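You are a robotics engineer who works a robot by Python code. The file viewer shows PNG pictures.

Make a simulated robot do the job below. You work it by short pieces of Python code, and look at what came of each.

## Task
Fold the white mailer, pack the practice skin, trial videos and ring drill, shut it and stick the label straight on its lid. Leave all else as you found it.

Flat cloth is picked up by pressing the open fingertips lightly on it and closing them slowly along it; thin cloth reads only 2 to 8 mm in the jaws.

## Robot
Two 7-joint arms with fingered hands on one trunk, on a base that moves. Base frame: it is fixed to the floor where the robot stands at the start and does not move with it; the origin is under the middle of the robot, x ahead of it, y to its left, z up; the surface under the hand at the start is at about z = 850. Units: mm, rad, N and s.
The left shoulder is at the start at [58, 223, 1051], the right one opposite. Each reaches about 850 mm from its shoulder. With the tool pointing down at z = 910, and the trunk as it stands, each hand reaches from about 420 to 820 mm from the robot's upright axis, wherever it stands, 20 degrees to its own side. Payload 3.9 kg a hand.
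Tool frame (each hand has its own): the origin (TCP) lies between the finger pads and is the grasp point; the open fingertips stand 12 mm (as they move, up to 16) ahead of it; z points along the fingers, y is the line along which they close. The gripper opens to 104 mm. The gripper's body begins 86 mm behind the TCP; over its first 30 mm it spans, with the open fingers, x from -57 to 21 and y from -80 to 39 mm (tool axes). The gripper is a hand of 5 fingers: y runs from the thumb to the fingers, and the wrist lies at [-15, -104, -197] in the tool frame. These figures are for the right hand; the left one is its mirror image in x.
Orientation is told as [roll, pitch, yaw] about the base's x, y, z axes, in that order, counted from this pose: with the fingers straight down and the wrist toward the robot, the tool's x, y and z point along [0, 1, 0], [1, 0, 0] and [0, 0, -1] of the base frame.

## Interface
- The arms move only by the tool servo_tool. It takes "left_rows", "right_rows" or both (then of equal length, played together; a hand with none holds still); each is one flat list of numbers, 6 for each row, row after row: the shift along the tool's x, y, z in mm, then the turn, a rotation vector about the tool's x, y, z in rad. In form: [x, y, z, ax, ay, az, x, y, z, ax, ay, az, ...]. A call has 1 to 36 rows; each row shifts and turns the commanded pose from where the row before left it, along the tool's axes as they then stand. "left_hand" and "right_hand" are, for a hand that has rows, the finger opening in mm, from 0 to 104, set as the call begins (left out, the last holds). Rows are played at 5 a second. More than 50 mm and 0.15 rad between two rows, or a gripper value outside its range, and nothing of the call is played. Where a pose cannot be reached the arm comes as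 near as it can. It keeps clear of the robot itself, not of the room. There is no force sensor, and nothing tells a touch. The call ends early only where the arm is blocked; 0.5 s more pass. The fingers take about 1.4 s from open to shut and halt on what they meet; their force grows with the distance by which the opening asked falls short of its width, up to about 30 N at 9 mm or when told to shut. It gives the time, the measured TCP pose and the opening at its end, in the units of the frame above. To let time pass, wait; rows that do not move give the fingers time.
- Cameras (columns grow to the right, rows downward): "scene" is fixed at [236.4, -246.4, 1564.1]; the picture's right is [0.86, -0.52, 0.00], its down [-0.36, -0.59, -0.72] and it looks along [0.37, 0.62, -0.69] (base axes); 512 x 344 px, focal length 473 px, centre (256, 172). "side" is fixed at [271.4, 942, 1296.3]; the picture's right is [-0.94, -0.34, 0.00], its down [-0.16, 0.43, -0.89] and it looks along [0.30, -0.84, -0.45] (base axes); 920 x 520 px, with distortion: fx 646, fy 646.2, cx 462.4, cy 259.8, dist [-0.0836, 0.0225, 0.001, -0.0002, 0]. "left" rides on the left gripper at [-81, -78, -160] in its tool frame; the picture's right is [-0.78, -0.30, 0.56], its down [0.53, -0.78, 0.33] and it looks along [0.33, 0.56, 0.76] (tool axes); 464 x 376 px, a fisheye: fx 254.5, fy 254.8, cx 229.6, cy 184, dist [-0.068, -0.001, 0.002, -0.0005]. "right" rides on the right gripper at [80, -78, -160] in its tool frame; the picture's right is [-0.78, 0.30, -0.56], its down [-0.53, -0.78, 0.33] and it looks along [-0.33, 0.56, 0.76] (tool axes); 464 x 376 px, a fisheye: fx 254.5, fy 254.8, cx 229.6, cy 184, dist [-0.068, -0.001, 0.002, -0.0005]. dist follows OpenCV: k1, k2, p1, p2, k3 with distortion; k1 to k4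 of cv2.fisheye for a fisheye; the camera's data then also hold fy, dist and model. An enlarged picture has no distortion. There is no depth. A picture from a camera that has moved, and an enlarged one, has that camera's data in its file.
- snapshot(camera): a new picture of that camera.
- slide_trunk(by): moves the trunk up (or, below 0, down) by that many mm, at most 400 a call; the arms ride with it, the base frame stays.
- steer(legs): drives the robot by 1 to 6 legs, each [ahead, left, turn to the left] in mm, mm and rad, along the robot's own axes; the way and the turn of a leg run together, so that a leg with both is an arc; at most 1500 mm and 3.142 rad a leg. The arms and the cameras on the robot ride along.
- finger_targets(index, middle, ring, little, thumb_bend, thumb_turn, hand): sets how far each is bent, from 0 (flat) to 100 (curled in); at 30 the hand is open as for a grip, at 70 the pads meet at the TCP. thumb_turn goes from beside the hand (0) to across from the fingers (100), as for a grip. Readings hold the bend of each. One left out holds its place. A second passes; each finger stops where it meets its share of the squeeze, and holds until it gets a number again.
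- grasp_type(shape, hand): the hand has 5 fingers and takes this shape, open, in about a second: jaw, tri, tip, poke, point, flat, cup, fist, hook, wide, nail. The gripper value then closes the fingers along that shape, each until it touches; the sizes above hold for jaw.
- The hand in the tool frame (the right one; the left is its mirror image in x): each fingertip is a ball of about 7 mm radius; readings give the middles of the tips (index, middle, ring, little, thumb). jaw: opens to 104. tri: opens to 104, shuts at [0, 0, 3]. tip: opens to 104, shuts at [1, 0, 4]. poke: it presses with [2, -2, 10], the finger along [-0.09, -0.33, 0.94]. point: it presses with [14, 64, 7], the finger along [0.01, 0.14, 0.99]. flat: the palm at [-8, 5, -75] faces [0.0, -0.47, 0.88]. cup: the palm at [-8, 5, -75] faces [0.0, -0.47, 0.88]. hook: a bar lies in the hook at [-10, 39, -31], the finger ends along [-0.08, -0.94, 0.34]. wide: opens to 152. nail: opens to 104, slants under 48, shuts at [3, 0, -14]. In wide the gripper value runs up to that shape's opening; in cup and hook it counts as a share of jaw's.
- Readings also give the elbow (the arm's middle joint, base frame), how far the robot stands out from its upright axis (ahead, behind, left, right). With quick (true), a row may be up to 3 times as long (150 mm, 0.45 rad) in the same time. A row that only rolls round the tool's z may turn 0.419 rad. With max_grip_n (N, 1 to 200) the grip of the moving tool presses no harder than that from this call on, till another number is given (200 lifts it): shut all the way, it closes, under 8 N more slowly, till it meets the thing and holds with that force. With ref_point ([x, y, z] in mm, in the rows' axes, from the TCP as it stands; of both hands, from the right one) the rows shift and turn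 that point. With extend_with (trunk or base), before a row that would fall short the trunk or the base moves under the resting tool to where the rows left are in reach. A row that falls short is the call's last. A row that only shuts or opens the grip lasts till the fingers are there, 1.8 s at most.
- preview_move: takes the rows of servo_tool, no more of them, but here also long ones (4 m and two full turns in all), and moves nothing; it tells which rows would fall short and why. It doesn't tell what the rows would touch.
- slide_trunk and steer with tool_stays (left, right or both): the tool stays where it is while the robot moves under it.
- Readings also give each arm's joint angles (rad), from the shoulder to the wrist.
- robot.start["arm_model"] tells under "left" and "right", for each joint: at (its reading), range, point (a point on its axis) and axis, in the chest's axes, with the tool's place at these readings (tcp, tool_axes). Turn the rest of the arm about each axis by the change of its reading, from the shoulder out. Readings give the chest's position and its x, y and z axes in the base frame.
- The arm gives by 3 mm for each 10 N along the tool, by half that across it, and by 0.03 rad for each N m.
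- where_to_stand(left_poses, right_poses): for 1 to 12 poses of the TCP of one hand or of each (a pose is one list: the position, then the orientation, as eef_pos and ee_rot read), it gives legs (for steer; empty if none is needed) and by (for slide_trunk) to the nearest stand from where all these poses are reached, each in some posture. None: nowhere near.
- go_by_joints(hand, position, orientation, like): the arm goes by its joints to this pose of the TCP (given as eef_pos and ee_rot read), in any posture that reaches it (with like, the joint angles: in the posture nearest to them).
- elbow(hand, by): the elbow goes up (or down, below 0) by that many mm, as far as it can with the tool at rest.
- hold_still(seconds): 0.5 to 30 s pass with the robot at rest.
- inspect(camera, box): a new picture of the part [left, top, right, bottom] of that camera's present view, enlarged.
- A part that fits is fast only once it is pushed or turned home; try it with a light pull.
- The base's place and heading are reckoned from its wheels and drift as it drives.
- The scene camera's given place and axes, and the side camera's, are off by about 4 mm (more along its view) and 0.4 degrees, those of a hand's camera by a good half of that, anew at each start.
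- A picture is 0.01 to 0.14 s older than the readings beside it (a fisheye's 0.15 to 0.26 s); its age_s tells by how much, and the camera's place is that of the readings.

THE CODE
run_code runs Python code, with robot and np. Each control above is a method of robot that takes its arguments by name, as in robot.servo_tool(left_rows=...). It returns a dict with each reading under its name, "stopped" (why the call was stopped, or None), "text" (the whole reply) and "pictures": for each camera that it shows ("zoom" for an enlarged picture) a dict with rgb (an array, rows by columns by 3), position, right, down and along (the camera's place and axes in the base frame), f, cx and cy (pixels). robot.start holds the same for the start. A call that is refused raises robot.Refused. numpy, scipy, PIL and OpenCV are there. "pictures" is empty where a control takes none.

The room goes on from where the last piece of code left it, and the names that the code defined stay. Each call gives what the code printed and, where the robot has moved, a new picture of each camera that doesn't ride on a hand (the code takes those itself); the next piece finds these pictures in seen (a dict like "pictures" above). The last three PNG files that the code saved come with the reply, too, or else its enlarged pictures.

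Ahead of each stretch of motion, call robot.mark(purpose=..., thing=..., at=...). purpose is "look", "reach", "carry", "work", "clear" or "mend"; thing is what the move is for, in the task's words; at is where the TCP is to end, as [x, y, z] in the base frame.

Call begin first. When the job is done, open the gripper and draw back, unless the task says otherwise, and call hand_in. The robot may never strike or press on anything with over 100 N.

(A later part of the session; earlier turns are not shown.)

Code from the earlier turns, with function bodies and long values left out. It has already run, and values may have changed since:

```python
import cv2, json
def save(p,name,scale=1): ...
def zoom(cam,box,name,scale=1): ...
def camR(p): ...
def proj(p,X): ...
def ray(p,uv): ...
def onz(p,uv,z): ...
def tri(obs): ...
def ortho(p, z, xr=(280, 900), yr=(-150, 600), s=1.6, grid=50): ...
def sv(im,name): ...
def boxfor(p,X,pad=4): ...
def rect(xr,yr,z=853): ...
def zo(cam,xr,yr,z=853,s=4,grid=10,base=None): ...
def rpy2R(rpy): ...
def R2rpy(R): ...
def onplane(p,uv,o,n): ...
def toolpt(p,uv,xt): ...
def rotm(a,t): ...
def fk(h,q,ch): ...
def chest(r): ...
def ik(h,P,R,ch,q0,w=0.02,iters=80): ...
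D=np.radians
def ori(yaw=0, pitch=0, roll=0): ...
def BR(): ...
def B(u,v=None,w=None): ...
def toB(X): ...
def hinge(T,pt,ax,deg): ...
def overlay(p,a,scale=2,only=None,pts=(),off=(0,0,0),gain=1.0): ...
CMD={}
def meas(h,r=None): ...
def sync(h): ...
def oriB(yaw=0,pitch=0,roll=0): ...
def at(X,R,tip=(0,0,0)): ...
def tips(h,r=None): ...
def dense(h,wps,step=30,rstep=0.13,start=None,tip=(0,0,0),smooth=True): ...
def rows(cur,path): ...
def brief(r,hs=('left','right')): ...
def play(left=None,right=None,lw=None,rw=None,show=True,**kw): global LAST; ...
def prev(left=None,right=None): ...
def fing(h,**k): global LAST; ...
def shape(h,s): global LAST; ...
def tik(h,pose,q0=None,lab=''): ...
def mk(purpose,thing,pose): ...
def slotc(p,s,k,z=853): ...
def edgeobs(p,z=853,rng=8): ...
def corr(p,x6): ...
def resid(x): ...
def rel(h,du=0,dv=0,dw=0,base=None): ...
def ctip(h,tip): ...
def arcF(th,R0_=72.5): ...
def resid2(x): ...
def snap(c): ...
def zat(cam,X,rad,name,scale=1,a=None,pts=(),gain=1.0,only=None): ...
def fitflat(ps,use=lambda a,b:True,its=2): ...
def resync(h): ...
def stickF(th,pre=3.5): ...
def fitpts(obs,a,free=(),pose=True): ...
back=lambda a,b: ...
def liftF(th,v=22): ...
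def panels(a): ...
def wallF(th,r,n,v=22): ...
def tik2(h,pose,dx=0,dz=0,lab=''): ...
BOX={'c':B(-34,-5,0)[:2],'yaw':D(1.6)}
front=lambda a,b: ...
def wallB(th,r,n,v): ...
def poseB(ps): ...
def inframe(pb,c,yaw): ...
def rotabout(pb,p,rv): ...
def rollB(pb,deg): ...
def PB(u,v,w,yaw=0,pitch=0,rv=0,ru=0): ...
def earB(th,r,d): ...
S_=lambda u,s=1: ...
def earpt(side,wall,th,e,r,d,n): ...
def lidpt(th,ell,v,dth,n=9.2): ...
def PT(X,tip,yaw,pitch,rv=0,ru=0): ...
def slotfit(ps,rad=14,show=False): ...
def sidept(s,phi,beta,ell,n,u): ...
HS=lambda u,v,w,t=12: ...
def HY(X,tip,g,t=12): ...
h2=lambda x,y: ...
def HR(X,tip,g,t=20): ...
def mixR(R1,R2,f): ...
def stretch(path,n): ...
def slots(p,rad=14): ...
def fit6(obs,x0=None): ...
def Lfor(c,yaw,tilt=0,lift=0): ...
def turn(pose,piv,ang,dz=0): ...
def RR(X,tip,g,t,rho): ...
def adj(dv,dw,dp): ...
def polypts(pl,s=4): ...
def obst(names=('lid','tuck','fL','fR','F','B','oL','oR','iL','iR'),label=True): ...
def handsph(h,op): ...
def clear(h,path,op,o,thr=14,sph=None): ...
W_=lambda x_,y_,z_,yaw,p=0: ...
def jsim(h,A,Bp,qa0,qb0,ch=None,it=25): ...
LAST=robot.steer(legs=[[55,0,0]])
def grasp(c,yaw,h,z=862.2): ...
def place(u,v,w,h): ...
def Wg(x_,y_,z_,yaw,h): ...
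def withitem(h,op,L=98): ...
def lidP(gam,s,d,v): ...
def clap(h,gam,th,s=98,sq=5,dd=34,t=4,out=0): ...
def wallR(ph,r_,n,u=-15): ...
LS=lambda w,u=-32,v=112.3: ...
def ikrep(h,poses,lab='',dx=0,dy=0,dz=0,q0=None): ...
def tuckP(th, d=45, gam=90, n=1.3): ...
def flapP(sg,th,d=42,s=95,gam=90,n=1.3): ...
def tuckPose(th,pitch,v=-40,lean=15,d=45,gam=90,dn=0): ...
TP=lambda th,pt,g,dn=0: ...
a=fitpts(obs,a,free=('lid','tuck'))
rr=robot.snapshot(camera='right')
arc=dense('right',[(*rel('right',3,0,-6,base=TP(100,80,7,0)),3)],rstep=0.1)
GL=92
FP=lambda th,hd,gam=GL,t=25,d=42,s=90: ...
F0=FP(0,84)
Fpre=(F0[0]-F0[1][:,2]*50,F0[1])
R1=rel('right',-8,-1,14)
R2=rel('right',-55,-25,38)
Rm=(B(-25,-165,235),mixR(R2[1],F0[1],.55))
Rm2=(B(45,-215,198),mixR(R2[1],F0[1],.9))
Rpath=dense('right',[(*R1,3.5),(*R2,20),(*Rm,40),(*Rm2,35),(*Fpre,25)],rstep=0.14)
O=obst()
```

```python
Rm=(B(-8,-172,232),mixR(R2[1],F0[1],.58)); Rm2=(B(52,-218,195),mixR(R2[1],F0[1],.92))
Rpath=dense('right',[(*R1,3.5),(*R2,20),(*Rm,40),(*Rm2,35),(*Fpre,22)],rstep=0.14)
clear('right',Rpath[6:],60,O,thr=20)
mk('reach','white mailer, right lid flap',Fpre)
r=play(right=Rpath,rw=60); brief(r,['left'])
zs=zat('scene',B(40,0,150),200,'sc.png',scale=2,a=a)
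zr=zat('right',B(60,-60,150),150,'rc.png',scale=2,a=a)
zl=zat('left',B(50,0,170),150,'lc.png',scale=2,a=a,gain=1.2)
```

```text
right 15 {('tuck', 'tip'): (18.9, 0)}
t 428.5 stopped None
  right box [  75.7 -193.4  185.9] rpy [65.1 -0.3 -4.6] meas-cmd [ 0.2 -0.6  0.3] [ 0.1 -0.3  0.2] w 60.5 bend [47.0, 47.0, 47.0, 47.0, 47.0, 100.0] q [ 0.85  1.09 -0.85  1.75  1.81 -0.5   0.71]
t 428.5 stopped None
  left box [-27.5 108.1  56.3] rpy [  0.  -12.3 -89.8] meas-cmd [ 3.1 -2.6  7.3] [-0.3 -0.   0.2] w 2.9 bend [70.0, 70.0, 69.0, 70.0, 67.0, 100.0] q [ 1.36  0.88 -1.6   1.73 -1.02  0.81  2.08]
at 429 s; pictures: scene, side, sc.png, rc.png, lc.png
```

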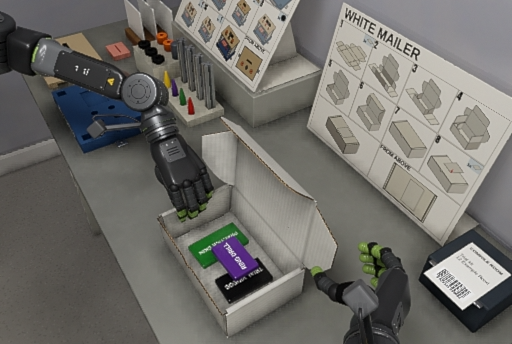

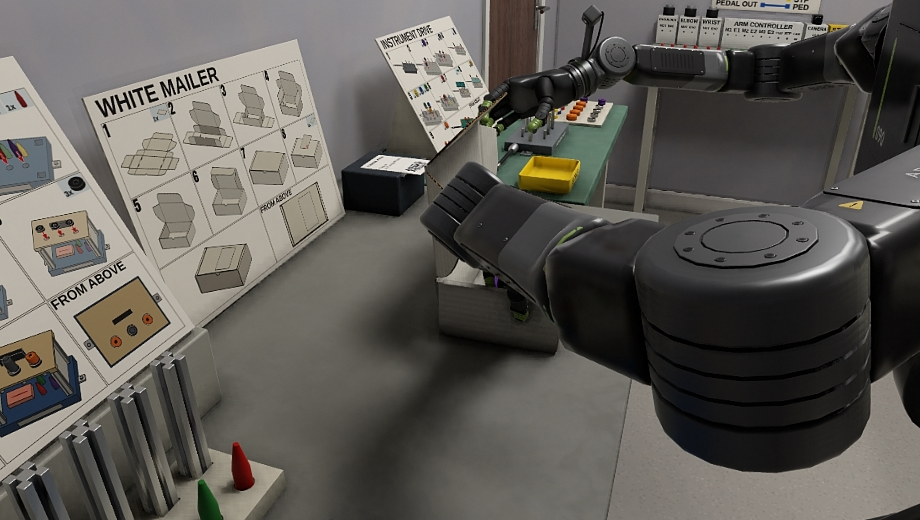

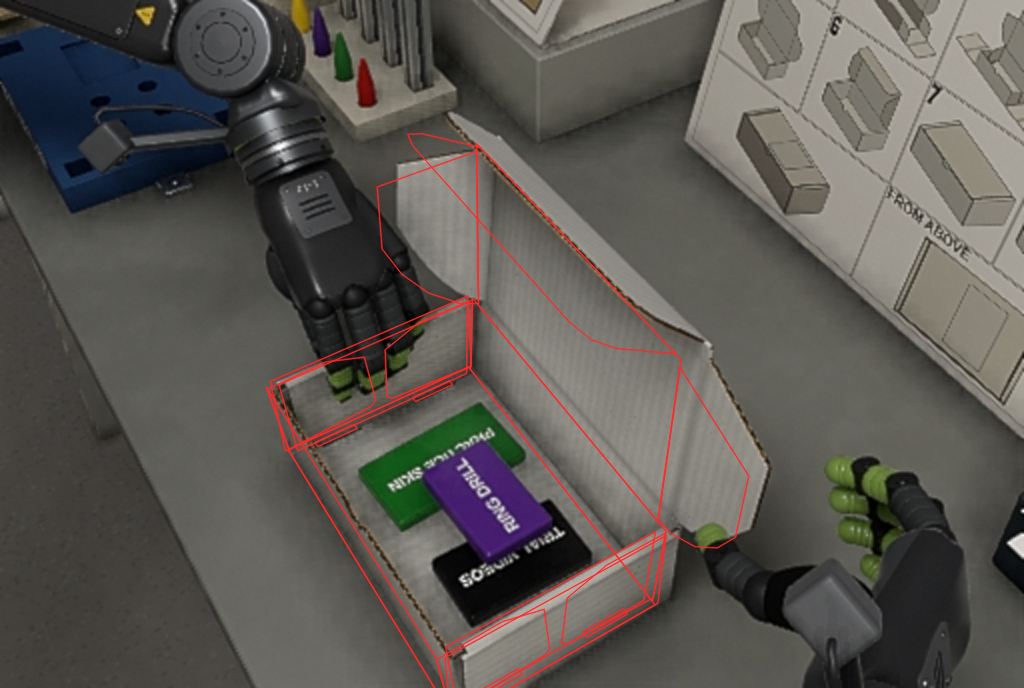

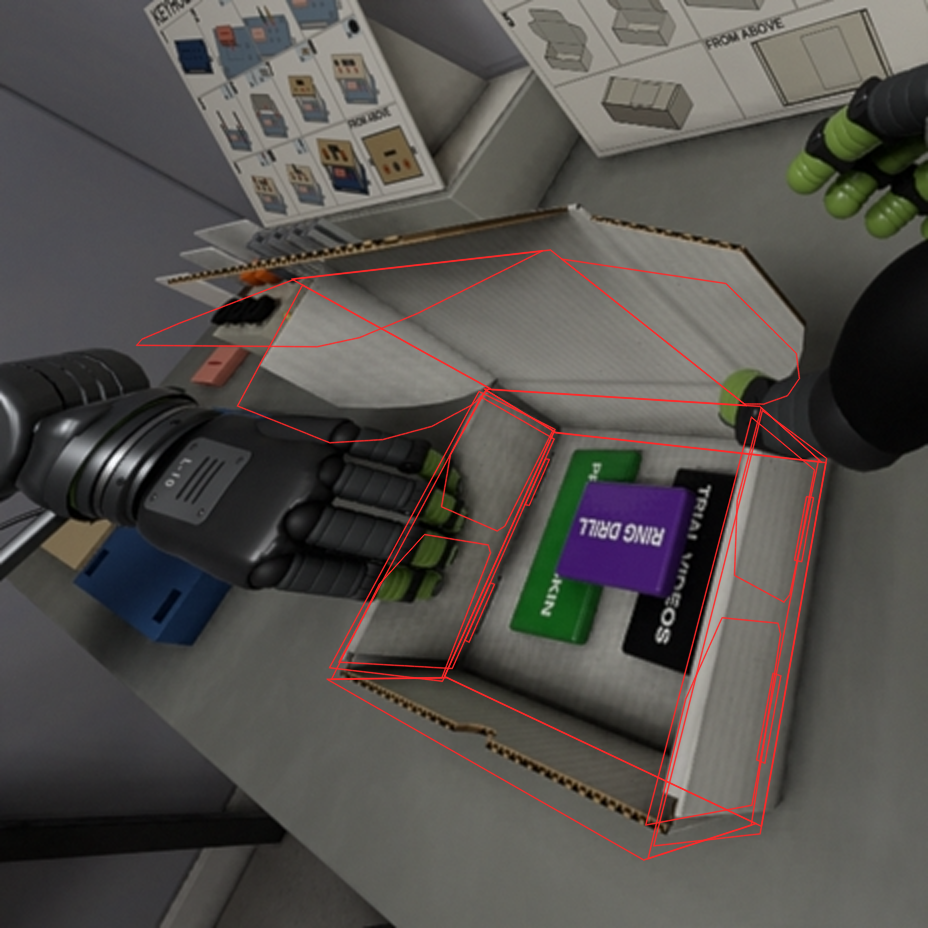

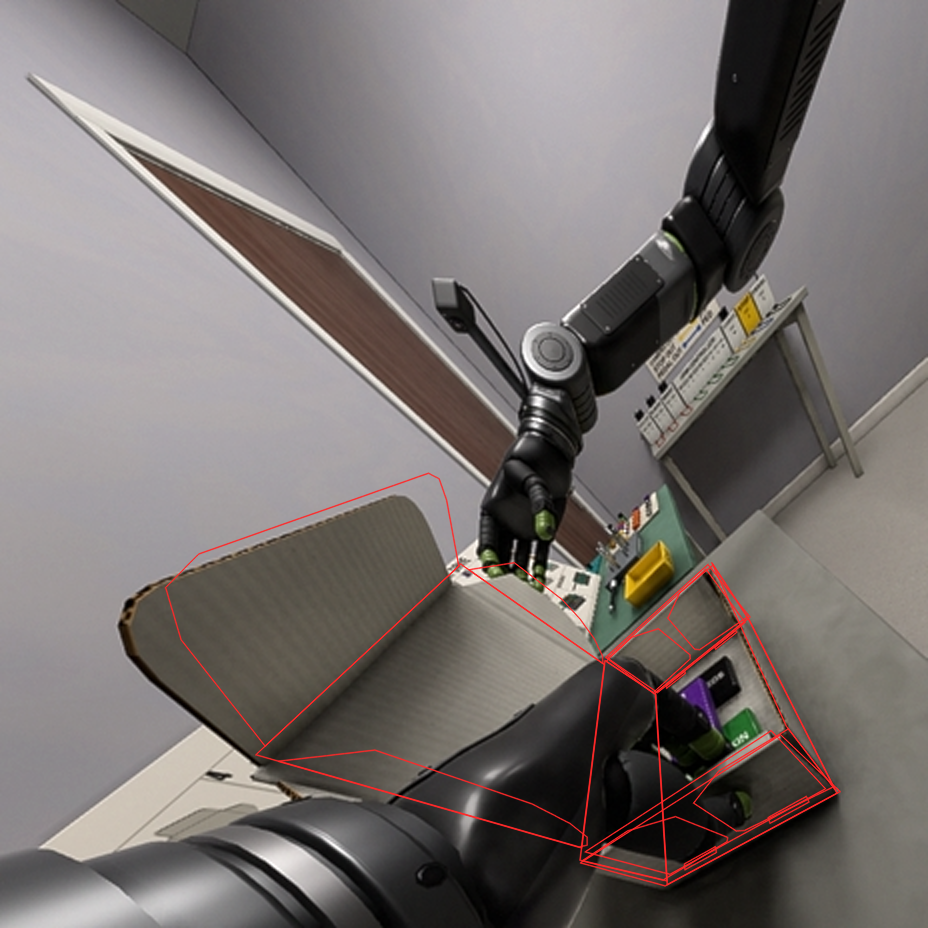

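```python
obs=[(zs,h2(499,137),'lid',2),(zs,h2(710,347),'lid',1),(zs,h2(398,164),'fL',5),(zs,h2(768,463),'fR',5),(zs,h2(755,527),'fR',4),(zs,h2(272,393),'F',2),(zs,h2(459,652),'F',1),
(zr,h2(578,208),'lid',1),(zr,h2(743,247),'fR',5),(zr,h2(803,324),'fR',4),(zr,h2(339,673),'F',2),(zr,h2(667,829),'F',1),(zr,h2(261,344),'fL',5),(zr,h2(168,282),'tuck',4),
(zl,h2(253,773),'lid',2),(zl,h2(452,584),'lid',1),(zl,h2(122,623),'tuck',5),(zl,h2(150,588),'tuck',4),(zl,h2(711,567),'F',1),(zl,h2(787,727),'F',2),(zr,h2(778,803),'base',0),(zr,h2(497,380),'lid',3)]
a=fitpts(obs,a,free=('lid','tuck','fL','fR','F','B'))
pn=panels(a); print(pn['lid'].round(1),pn['fR'].round(1),pn['F'].round(1))
sv(overlay(zr,a,2),'rc.png'); sv(overlay(zs,a,2),'sc.png')
```

```text
box [456.5 203.9] 2.49 {'lid': np.float64(2.3), 'tuck': np.float64(50.6), 'fL': np.float64(46.6), 'fR': np.float64(6.4), 'F': np.float64(84.4), 'B': np.float64(82.8)} [0.6 2.1 5.7 2.3 1.  1.7 4.8 1.1 1.2 0.8 1.8 2.  6.2 1.5 1.6 2.2 1.6 1.2 5.4 4.1 1.3 1.6]
[[  79.7 -104.2   73.1]
 [  91.6 -104.2  211.4]
 [  91.6  104.2  211.4]
 [  79.7  104.2   73.1]] [[  79.8 -104.2   75. ]
 [  78.6 -117.    77.1]
 [  77.4 -137.7   90.2]
 [  77.2 -154.4  110.1]
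 [  78.  -165.8  133.9]
 [  82.4 -165.8  185.3]
 [  91.  -104.2  205.5]] [[ -70.7 -112.3    2.5]
 [ -77.7 -112.3   74.1]
 [ -77.7  112.3   74.1]
 [ -70.7  112.3    2.5]]
at 429 s; pictures: rc.png, sc.png
```

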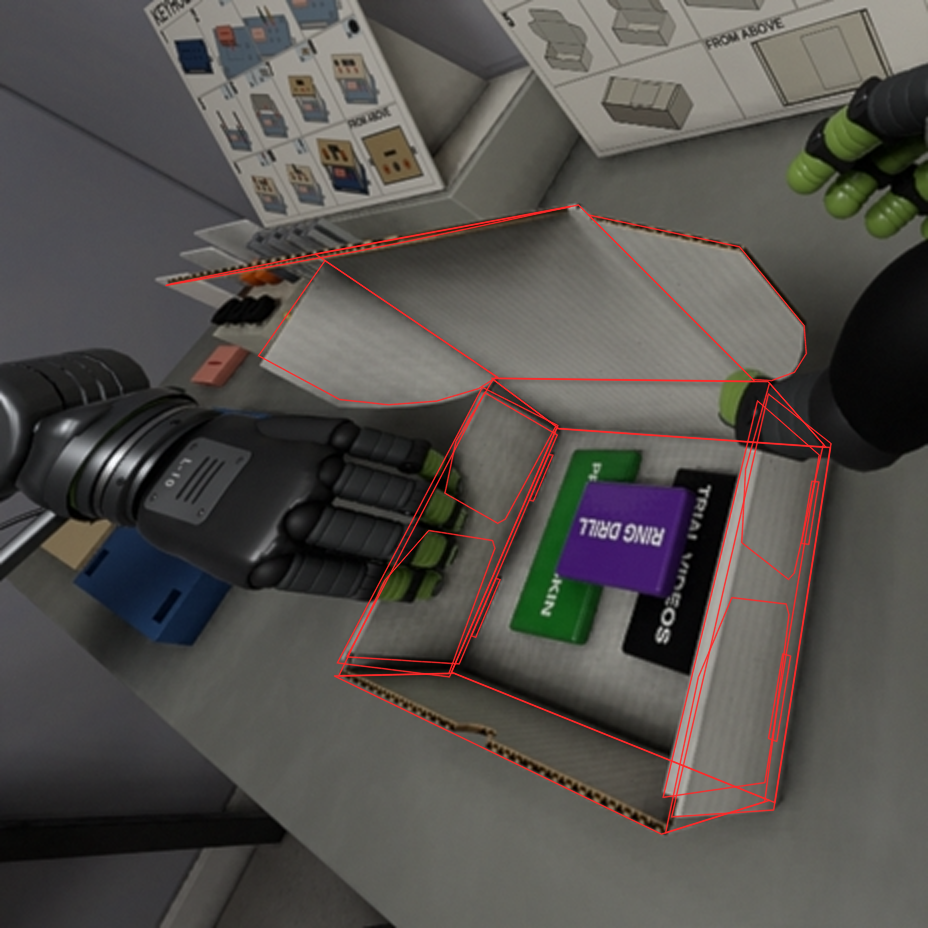

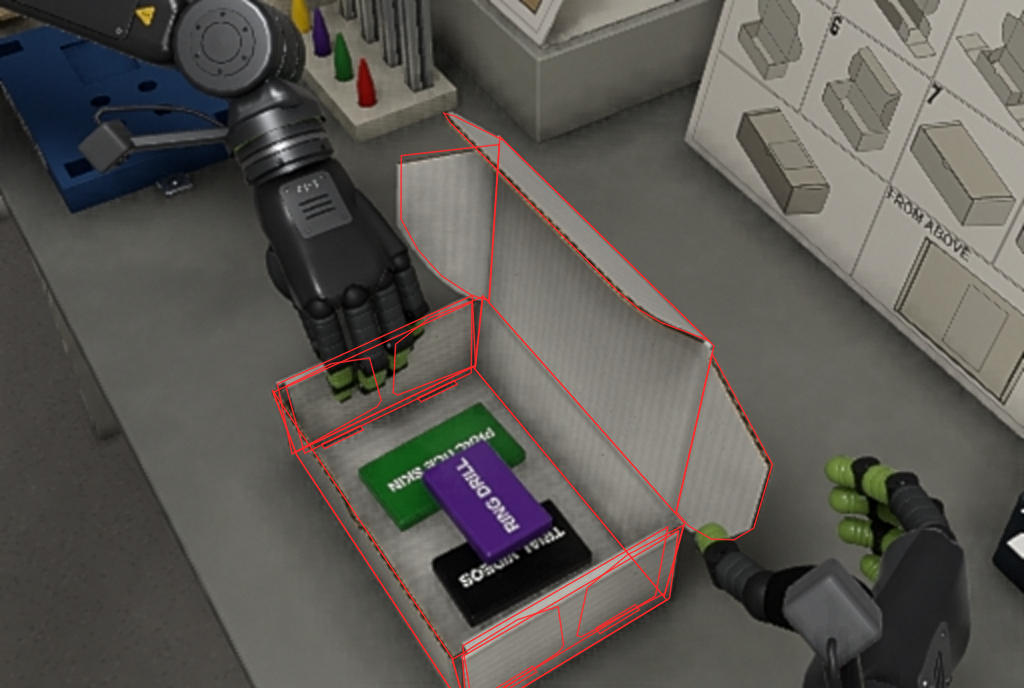

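```python
X,e=tri([(zs,h2(398,164)),(zr,h2(261,344))]); print(toB(X).round(1),e)
HU=79.7; HW=73.2; GL=95
FP=lambda th,hd,gam=GL,t=25,d=42,s=90,inw=0: HR(flapP(-1,th,d,s,gam)+[0,inw,0],(0,0,2),hd-90,t)
F0=FP(6,80)
Rpath=dense('right',[(*F0,14)])
O=obst(); clear('right',Rpath,60,O,thr=15)
mk('reach','white mailer, right lid flap',F0)
r=play(right=Rpath,show=False)
r=play(right=[F0]*7,rw=0); print(toB(tips('right')).round(1))
arc=dense('right',[(*FP(20,64,93,inw=1),6),(*FP(48,42,92,inw=1),6)],rstep=0.09)
mk('work','white mailer: fold the right lid flap',arc[-1])
r=play(right=arc); brief(r,['left']); print(toB(tips('right')).round(1))
zs=zat('scene',B(40,0,150),200,'sc.png',scale=2,a=a)
zl=zat('left',B(50,-100,150),110,'lc.png',scale=2,gain=1.2)
```

```text
[ 44.  141.4 190.5] [5.6, 5.6]
right 4 {}
t 433.5 stopped None
  right box [  83.8 -148.5  163.5] rpy [65.2 -0.3 -7.5] meas-cmd [-0.4 -0.8 -0.5] [ 0.2 -0.4  0. ] w 0.1 bend [70.0, 71.0, 71.0, 72.0, 69.0, 100.0] q [ 0.9   0.99 -0.97  1.76  1.44 -0.41  1.05]
[[  88.5 -143.2  167.8]
 [  86.6 -149.9  154.8]
 [  84.8 -159.3  137.5]
 [  81.3 -177.3  130.3]
 [  76.1 -145.6  162.5]]
t 435.8 stopped None
  right box [  50.9 -136.4  165.9] rpy [ 65.3  -0.5 -45.9] meas-cmd [-0.3 -3.1  0.9] [-0.1 -0.5 -0.4] w 0.1 bend [70.0, 71.0, 71.0, 72.0, 69.0, 100.0] q [ 0.52  0.69 -0.68  2.22 -0.02 -1.2   2.2 ]
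t 435.8 stopped None
  left box [-30.2 111.5  56.2] rpy [  0.1 -12.3 -89.8] meas-cmd [ 3.4 -2.7  7.2] [-0.3 -0.1  0.2] w 3.2 bend [70.0, 70.0, 69.0, 69.0, 67.0, 100.0] q [ 1.36  0.88 -1.6   1.73 -1.02  0.81  2.08]
[[  57.3 -135.2  169.6]
 [  52.2 -139.2  157.2]
 [  45.6 -145.9  140.4]
 [  31.1 -157.4  132.7]
 [  47.2 -129.1  166.1]]
at 436 s; pictures: scene, side, sc.png, lc.png
```

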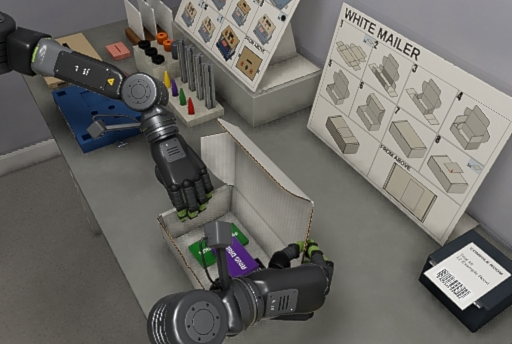

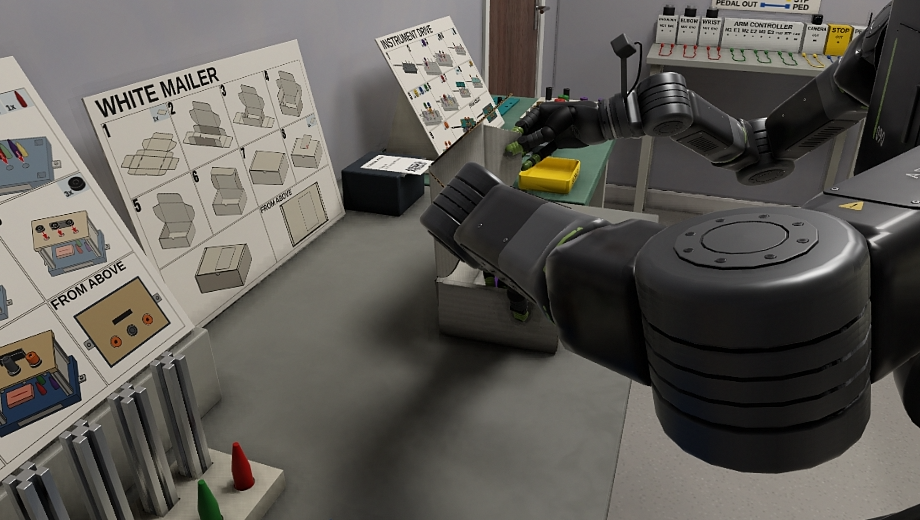

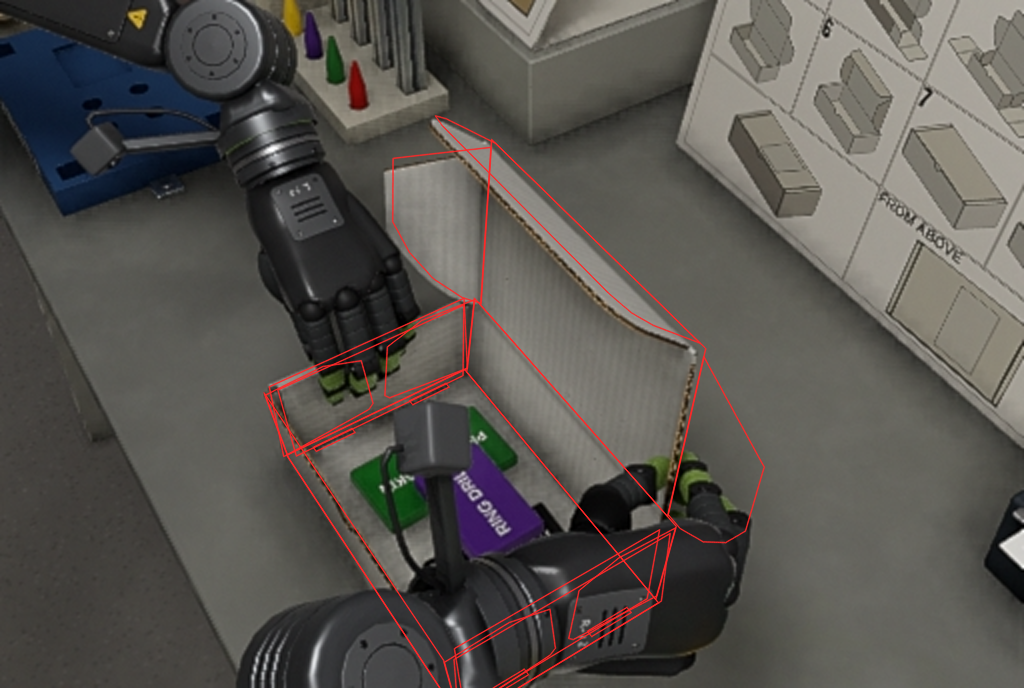

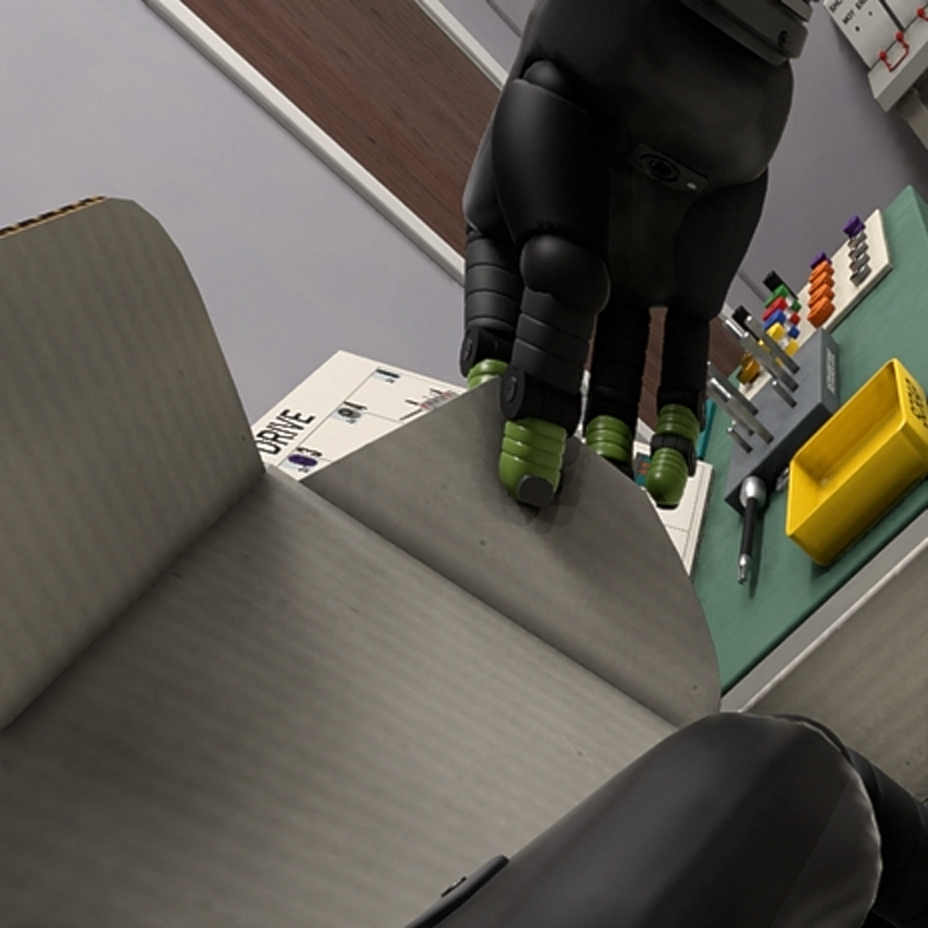

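```python
arc=dense('right',[(*FP(75,18,92,inw=1),7),(*FP(102,-4,92,inw=1),7)],rstep=0.1)
p=robot.preview_move(right_rows=rows(CMD['right'],arc)); print(p['text'][:300])
if p['text'].startswith('every row'):
    mk('work','white mailer: fold the right lid flap',arc[-1])
    r=play(right=arc); brief(r,['left']); print(toB(tips('right')).round(1)); print(r['right_elbow'])
zs=zat('scene',B(40,0,150),200,'sc.png',scale=2,a=a)
zl=zat('left',B(50,-100,150),110,'lc.png',scale=2,gain=1.2)
```

```text
every row is in reach
right fingertips at the last pose, as now bent (base frame): [[507.0, 107.0, 1019.0], [500.0, 107.0, 1006.0], [490.0, 107.0, 990.0], [472.0, 109.0, 982.0], [503.0, 118.0, 1015.0]]
t 438.0 stopped None
  right box [ 40.  -97.  166.4] rpy [ 65.4  -0.1 -92. ] meas-cmd [ 0.3 -1.6  1. ] [-0.1 -0.4 -0.4] w 0.1 bend [70.0, 71.0, 71.0, 72.0, 69.0, 100.0] q [ 0.59  0.02 -0.86  1.9  -0.9  -1.98  2.32]
t 438.0 stopped None
  left box [-29.6 111.5  56.4] rpy [ -0.  -12.4 -89.7] meas-cmd [ 4.  -2.7  7.4] [-0.4 -0.   0.3] w 3.2 bend [69.0, 70.0, 70.0, 70.0, 67.0, 100.0] q [ 1.36  0.88 -1.6   1.73 -1.02  0.81  2.08]
[[  45.4 -100.8  170.1]
 [  38.  -100.5  153.6]
 [  28.2  -98.1  142.7]
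 [  11.2  -97.1  133.1]
 [  42.1  -88.   165.4]]
[197.3, -8.9, 921.2]
at 438 s; pictures: scene, side, sc.png, lc.png
```

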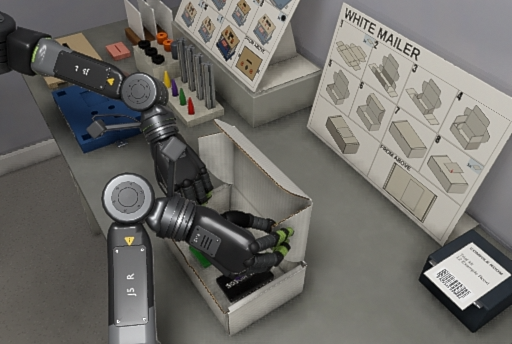

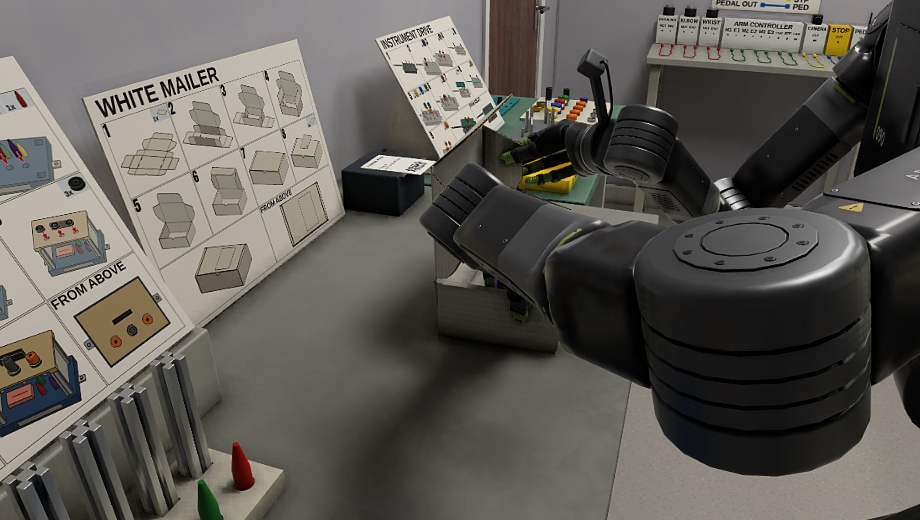

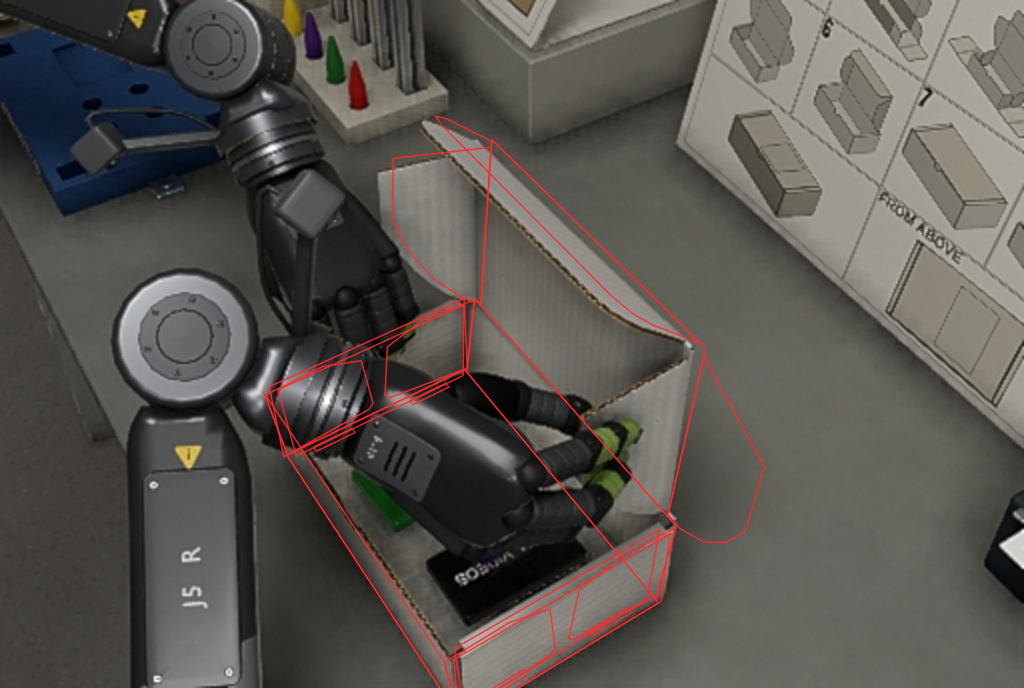

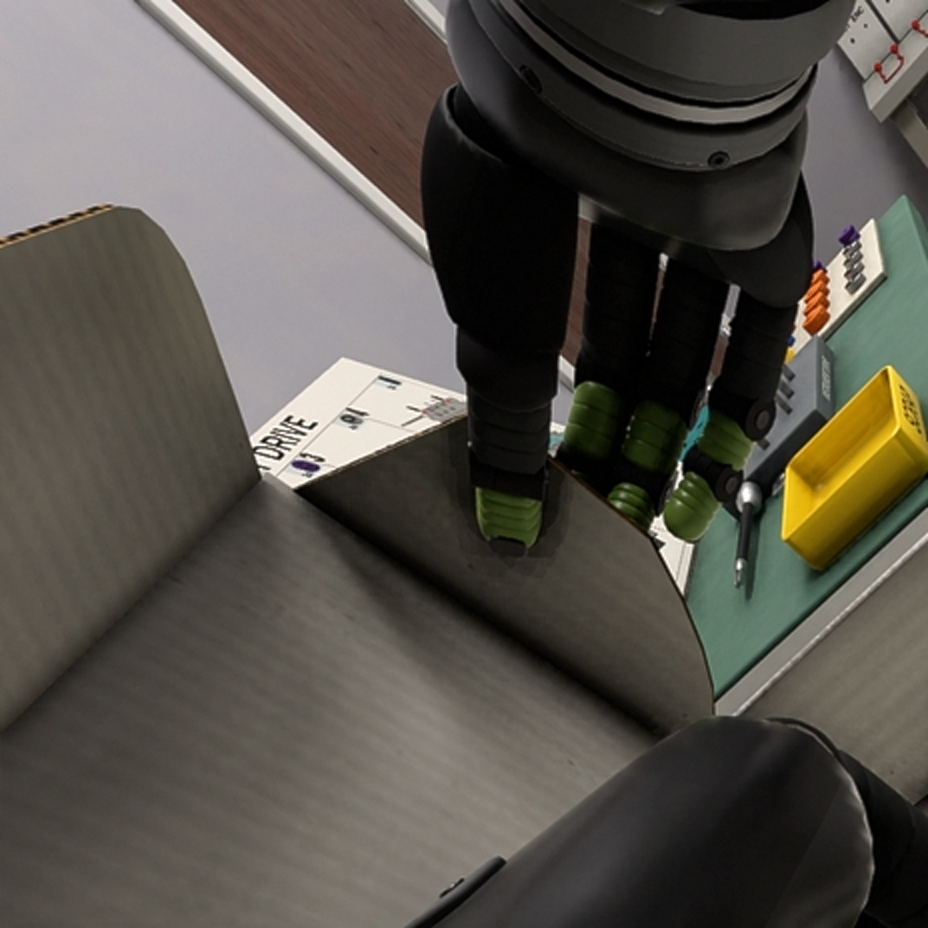

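```python
LT=np.array([-6,59,3.])
def Lflap(fw,lat,gam,s=96,yaw=-76,pitch=35): return PT(lidP(gam,s,fw,104+lat),LT,yaw,pitch)
G0=91
La=rel('left',-1,1,8); Lb=rel('left',-5,6,38); Lc=PT((-25,150,135),LT,-84,26); Ld=PT((12,172,160),LT,-79,33); Le=Lflap(35,60,G0)
Lpath=dense('left',[(*La,2.7),(*Lb,15),(*Lc,35),(*Ld,28),(*Le,18)],rstep=0.12)
FP=lambda th,hd,gam=GL,t=25,d=42,s=90,inw=0: HR(flapP(-1,th,d,s,gam)+[0,inw,0],(0,0,2),hd-90,t)
Rrel=FP(91,8,92,inw=1)
Rpath=dense('right',[(*Rrel,3)],rstep=0.06)
a.update(fL=50,fR=95,lid=6)
O=obst(); clear('left',Lpath[4:],104,O,thr=14)
p=prev(Lpath,Rpath)
ikrep('left',[Lb,Lc,Le,Lflap(42,3.6,G0),Lflap(42,3.6,55),PT(lidP(55,115,-10,80),LT,-85,25),PT(lidP(36,115,-10,80),LT,-85,25),PB(96,10,55,-90,8)])
Rl=[FP(97,4,g,t=t) for g,t in [(91,25),(73,23),(55,21)]]
ikrep('right',Rl)
for g,ps in zip((91,73,55),Rl):
    aa=dict(a); a.update(lid=180-g-a['B'],fR=97,fL=97); O=obst(names=('tuck','F','oR','iR')); clear('right',[ps],2,O,thr=22); O=obst(names=('tuck','lid','F','oL','iL')); clear('left',[Lflap(42,3.6,g)],104,O,thr=15); a.update(aa)
print(robot.preview_move(right_rows=rows(CMD['right'],dense('right',[Rrel]+Rl)))['text'][:400])
```

```text
left 10 {('fL', 'palm'): (13.6, 0), ('fL', 'pip'): (9.7, 4), ('fL', 'tip'): (12.3, 5)}
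every row is in reach
left fingertips at the last pose, as now bent (base frame): [[486.0, 409.0, 990.0], [501.0, 413.0, 990.0], [517.0, 420.0, 994.0], [530.0, 430.0, 1005.0], [486.0, 425.0, 982.0]]
right fingertips at the last pose, as now bent (base frame): [[507.0, 100.0, 1019.0], [500.0, 97.0, 1003.0], [490.0, 98.0, 991.0], [473.0, 94.0, 982.0], [501.0, 111.0, 1014.0]]
 0 ok 0.73 [ 1.35  0.92 -1.5   1.78 -1.06  0.89  2.15] el [ 217.  681. 1140.] wr [ 428.  465. 1109.]
 1 ok 0.79 [ 1.13  1.17 -1.28  1.72 -0.71  0.91  1.81] el [ 144.  725. 1131.] wr [ 411.  588. 1094.]
 2 ok 0.99 [ 1.12  1.1  -1.22  1.53 -0.54  0.89  1.72] el [ 161.  714. 1121.] wr [ 445.  614. 1090.]
 3 ok 0.88 [ 1.17  1.04 -1.29  1.64 -0.6   0.73  1.8 ] el [ 177.  705. 1121.] wr [ 441.  558. 1091.]
 4 ok 0.73 [ 1.    1.13 -1.27  1.79 -0.58  0.63  1.7 ] el [ 144.  719. 1108.] wr [ 392.  556. 1048.]
 5 ok 0.91 [ 1.36  0.94 -1.41  1.6  -0.76  0.89  1.98] el [ 213.  685. 1146.] wr [ 465.  518. 1136.]
 6 ok 0.80 [ 1.29  1.01 -1.41  1.72 -0.79  0.81  1.97] el [ 194.  698. 1137.] wr [ 436.  517. 1112.]
 7 ok 0.75 [ 1.37  0.35 -1.49  1.03 -1.08  0.99  2.06] el [ 317.  525. 1122.] wr [ 561.  349. 1086.]
 0 ok 0.28 [ 0.35 -0.12 -0.63  2.01 -1.01 -1.63  2.07] el [128.  36. 889.] wr [ 303.  188. 1085.]
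 1 ok 0.30 [ 0.24 -0.1  -0.67  2.07 -1.08 -1.58  2.13] el [ 92.  30. 877.] wr [ 274.  187. 1061.]
 2 ok 0.33 [ 0.13 -0.07 -0.69  2.08 -1.14 -1.51  2.23] el [ 57.  21. 868.] wr [ 253.  186. 1031.]
right 1 {}
left 1 {('lid', 'tip'): (7.8, 0)}
right 1 {}
left 1 {('lid', 'tip'): (8.3, 0)}
right 1 {('oR', 'tip'): (5.4, 0), ('iR', 'tip'): (4.5, 0)}
left 1 {('lid', 'tip'): (11.1, 0)}
every row is in reach
right fingertips at the last pose, as now bent (base frame): [[459.0, 101.0, 978.0], [453.0, 99.0, 961.0], [444.0, 100.0, 948.0], [427.0, 98.0, 939.0], [454.0, 112.0, 973.0]]
at 438 s; pictures: scene, side
```

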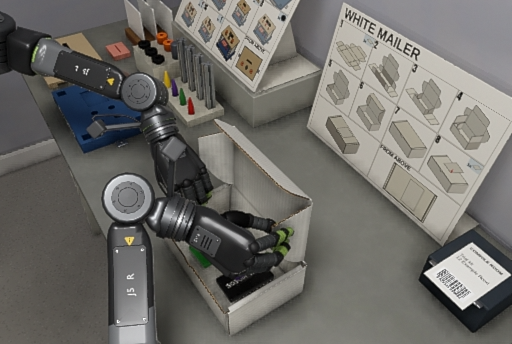

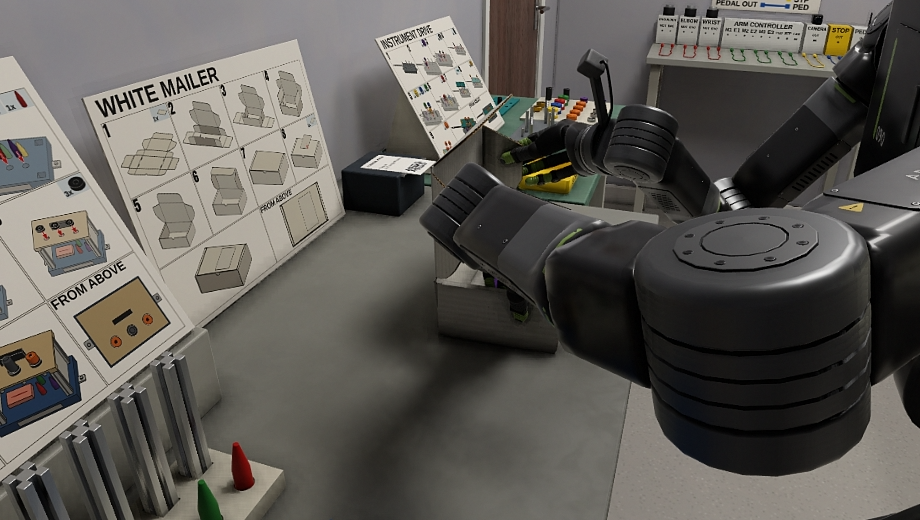

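```python
mk('reach','white mailer, left lid flap',Le)
r=play(Lpath,Rpath,lw=104)
print(toB(tips('left')).round(1)); print(toB(tips('right')).round(1))
zs=zat('scene',B(20,0,130),200,'sc.png',scale=2,a=a)
zd=zat('side',B(20,60,130),190,'sd.png',scale=1,a=a)
zl=zat('left',B(20,60,110),170,'lc.png',scale=2,gain=1.2,a=a)
```

```text
t 441.9 stopped None
  left box [ 40.9 212.8 137.5] rpy [ -0.1 -35.5 -73.1] meas-cmd [ 0.8 -1.3 -0.9] [-0.5 -0.1  0.4] w 99.0 bend [30.0, 30.0, 30.0, 30.0, 33.0, 97.0] q [ 1.18  1.11 -1.3   1.54 -0.49  0.85  1.69]
  right box [  39.5 -104.3  165. ] rpy [ 65.1  -0.2 -79.4] meas-cmd [ 0.4 -0.5 -0.5] [-0.1 -0.2  0.1] w 0.1 bend [70.0, 71.0, 71.0, 72.0, 69.0, 100.0] q [ 0.53  0.15 -0.82  2.07 -0.73 -1.82  2.24]
[[ 47.4 163.5 169.1]
 [ 64.1 166.6 168.7]
 [ 78.7 173.4 172.5]
 [ 92.  189.6 186.1]
 [ 29.  257.7 101.5]]
[[  45.6 -106.8  168.7]
 [  38.6 -106.1  153.2]
 [  28.2 -109.1  140. ]
 [  11.3 -110.7  131.8]
 [  40.8  -95.4  163.6]]
at 442 s; pictures: scene, side, sc.png, sd.png, lc.png
```

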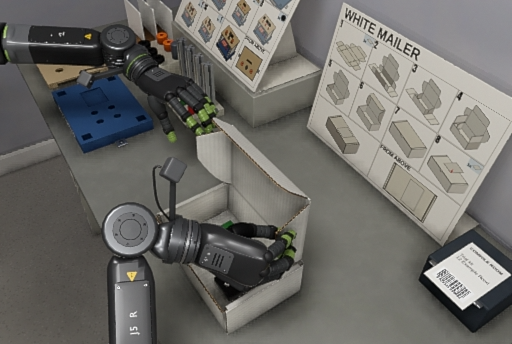

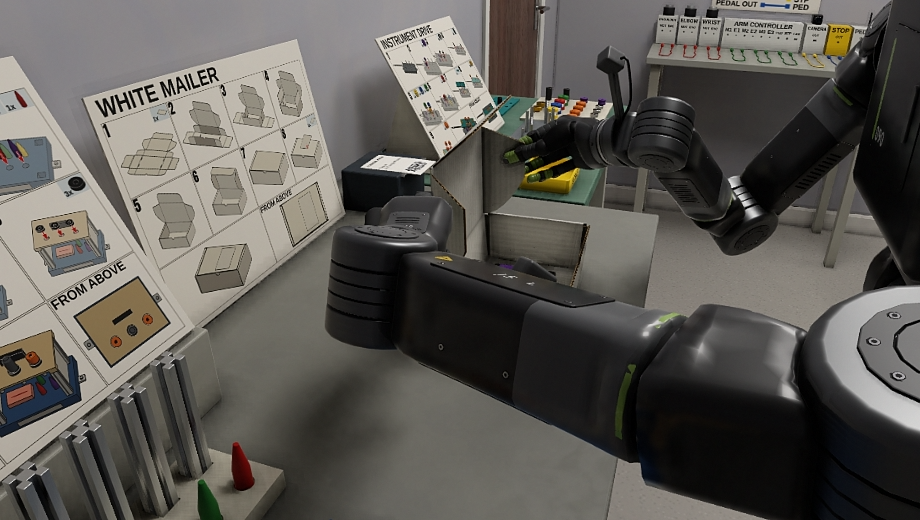

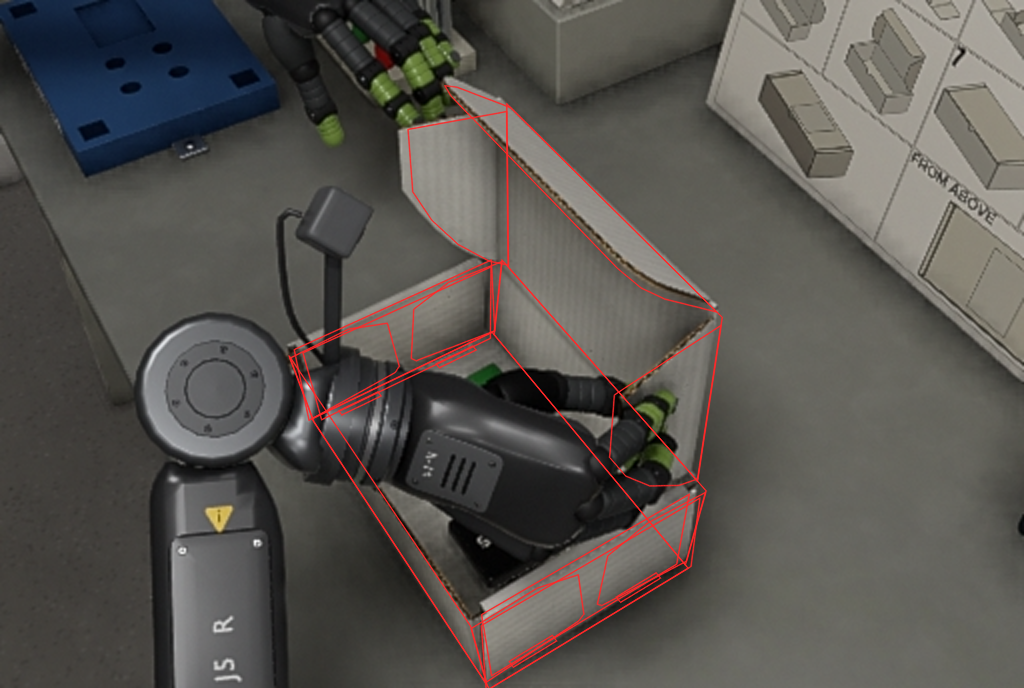

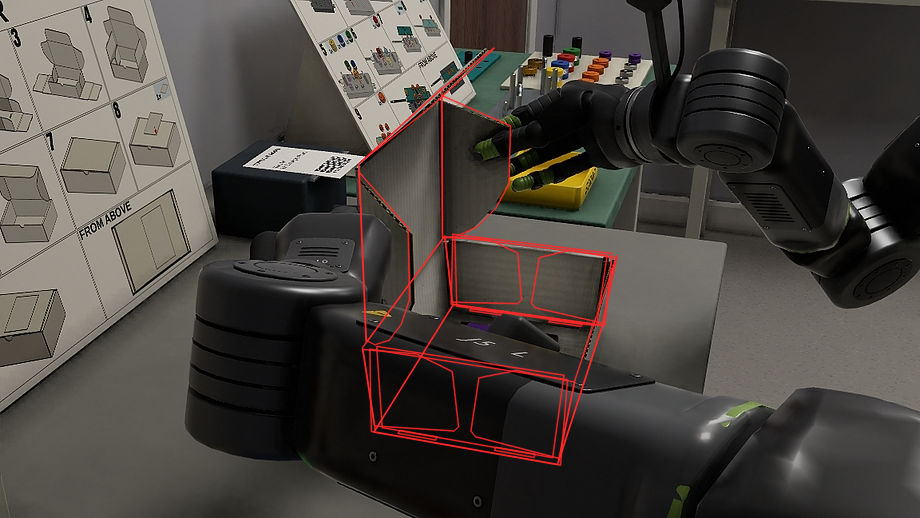

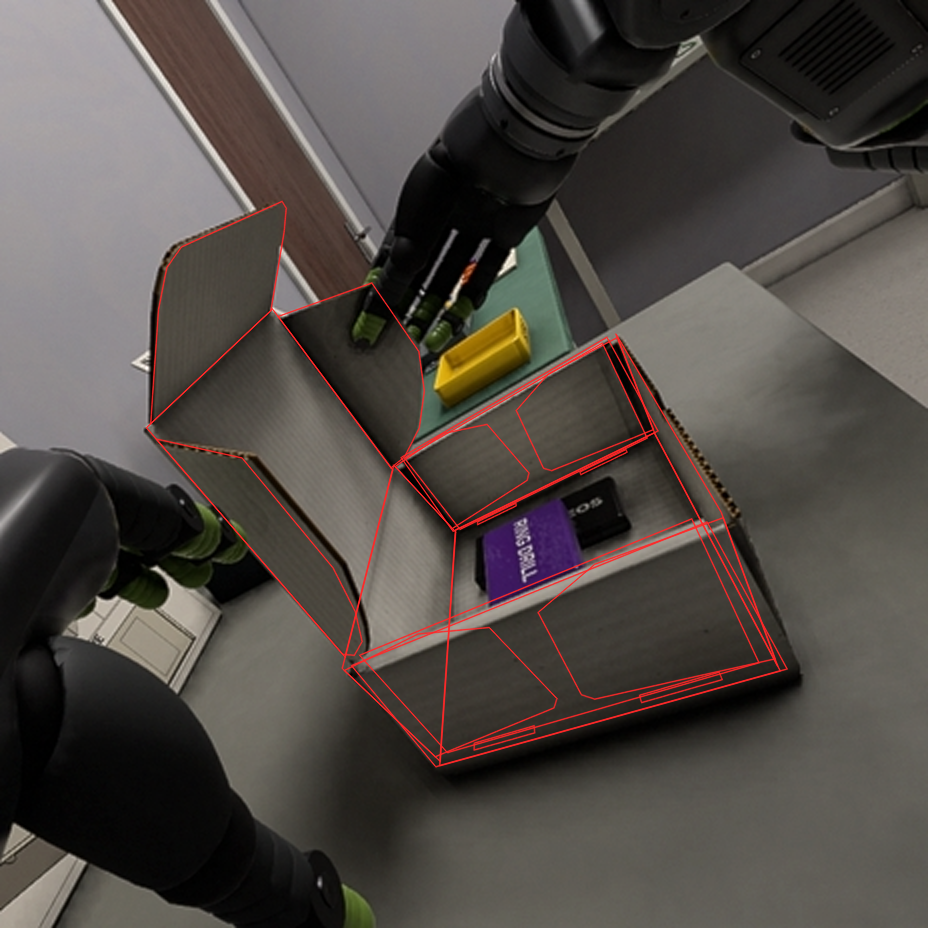

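```python
obs=[(zl,h2(147,430),'lid',2),(zl,h2(273,311),'lid',1),(zl,h2(254,457),'fL',5),(zl,h2(372,283),'fR',5),(zl,h2(740,515),'F',2),(zl,h2(617,338),'F',1),(zl,h2(802,678),'base',1),
(zs,h2(501,99),'lid',2),(zs,h2(716,307),'lid',1),(zs,h2(399,129),'fL',5),(zs,h2(623,391),'fR',5),(zs,h2(291,349),'F',2),(zs,h2(476,617),'F',1),(zs,h2(486,683),'base',0),(zs,h2(497,262),'lid',3),(zl,h2(396,466),'lid',0)]
a=fitpts(obs,a,free=('lid','fL','fR','F','B'))
pn=panels(a); print(pn['lid'].round(1)); print(toB(meas('right')[0]),toB(CMD['right'][0]))
```

```text
box [454.  208.7] 3.23 {'lid': np.float64(3.3), 'fL': np.float64(53.2), 'fR': np.float64(88.0), 'F': np.float64(87.2), 'B': np.float64(84.1)} [1.5 2.5 2.9 2.  4.  2.5 1.8 1.3 1.2 0.5 3.8 3.5 2.6 1.  1.9 3.8]
[[  78.1 -104.2   73.2]
 [  84.5 -104.2  212. ]
 [  84.5  104.2  212. ]
 [  78.1  104.2   73.2]]
[  40.4  -109.75  165.  ] [  39.99 -109.29  165.46]
at 442 s; pictures: none, as the robot has not moved
```

```python
HU=78.1; HW=73.2; G0=92.5
Qt=np.array([0,-2,2.]); Q0=toB(CMD['right'][0]+CMD['right'][1]@Qt); print(Q0)
def Rlow(gam,t,inw=7.5,hd=3,du=0):
    X=rotabout((Q0+[0,inw,0],np.eye(3)),[HU,0,HW],[0,-D(G0-gam),0])[0]
    return HR(X+[du,0,0],Qt,hd-90,t)
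print(toB(Rlow(80,23)[0]),toB(Rlow(55,21)[0]))
Lpath=dense('left',[(*Lflap(36,43,G0),9),(*Lflap(40,20,G0),7),(*Lflap(42,4.5,G0-1),6)],tip=LT)
Rpath=[CMD['right']]*(len(Lpath)-3)+dense('right',[(*Rlow(G0-1,25),2.6)],rstep=0.04)[:]
n=max(len(Lpath),len(Rpath)); Lpath+=[Lpath[-1]]*(n-len(Lpath)); Rpath+=[Rpath[-1]]*(n-len(Rpath))
for g in (89,86,83,80):
    Lpath.append(Lflap(42,4.5,g)); Rpath.append(Rlow(g,25-(G0-g)*.12))
mk('work','white mailer: hold both lid flaps in and lower the lid',Rpath[-1])
r=play(Lpath,Rpath,max_grip_n=14)
print(toB(tips('left')).round(1)); print(toB(tips('right')).round(1))
a.update(lid=180-80-a['B'],fL=97,fR=97)
zs=zat('scene',B(20,0,130),200,'sc.png',scale=2,a=a)
zl=zat('left',B(40,80,110),110,'lc.png',scale=2,gain=1.2)
zr=zat('right',B(50,30,100),150,'rc.png',scale=2,gain=1.2)
```

```text
[  41.54 -107.08  164.61]
[  20.89 -101.67  155.31] [  -8.31 -101.68  124.18]
t 445.2 stopped None
  left box [ 14.8 157.4 131.1] rpy [ -0.2 -35.7 -72.3] meas-cmd [ 1.  -1.1  2. ] [-0.7 -0.   0.3] w 98.3 bend [31.0, 30.0, 30.0, 30.0, 33.0, 97.0] q [ 1.16  1.12 -1.34  1.75 -0.55  0.65  1.76]
  right box [  21.  -101.9  157.3] rpy [ 66.7  -0.2 -84.1] meas-cmd [ 0.1 -0.2  2. ] [-0.1 -0.3 -0.3] w 0.1 bend [70.0, 71.0, 71.0, 72.0, 69.0, 100.0] q [ 0.51  0.12 -0.89  2.05 -0.85 -1.89  2.31]
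[[ 21.3 108.2 162.8]
 [ 37.6 111.5 162.3]
 [ 52.6 118.2 166.2]
 [ 65.8 134.4 179.7]
 [  3.1 202.9  94.3]]
[[  26.5 -105.1  160.6]
 [  20.8 -106.7  145.4]
 [  10.5 -106.5  132. ]
 [  -6.7 -105.5  123.4]
 [  23.2  -93.1  155.9]]
at 445 s; pictures: scene, side, sc.png, lc.png, rc.png
```

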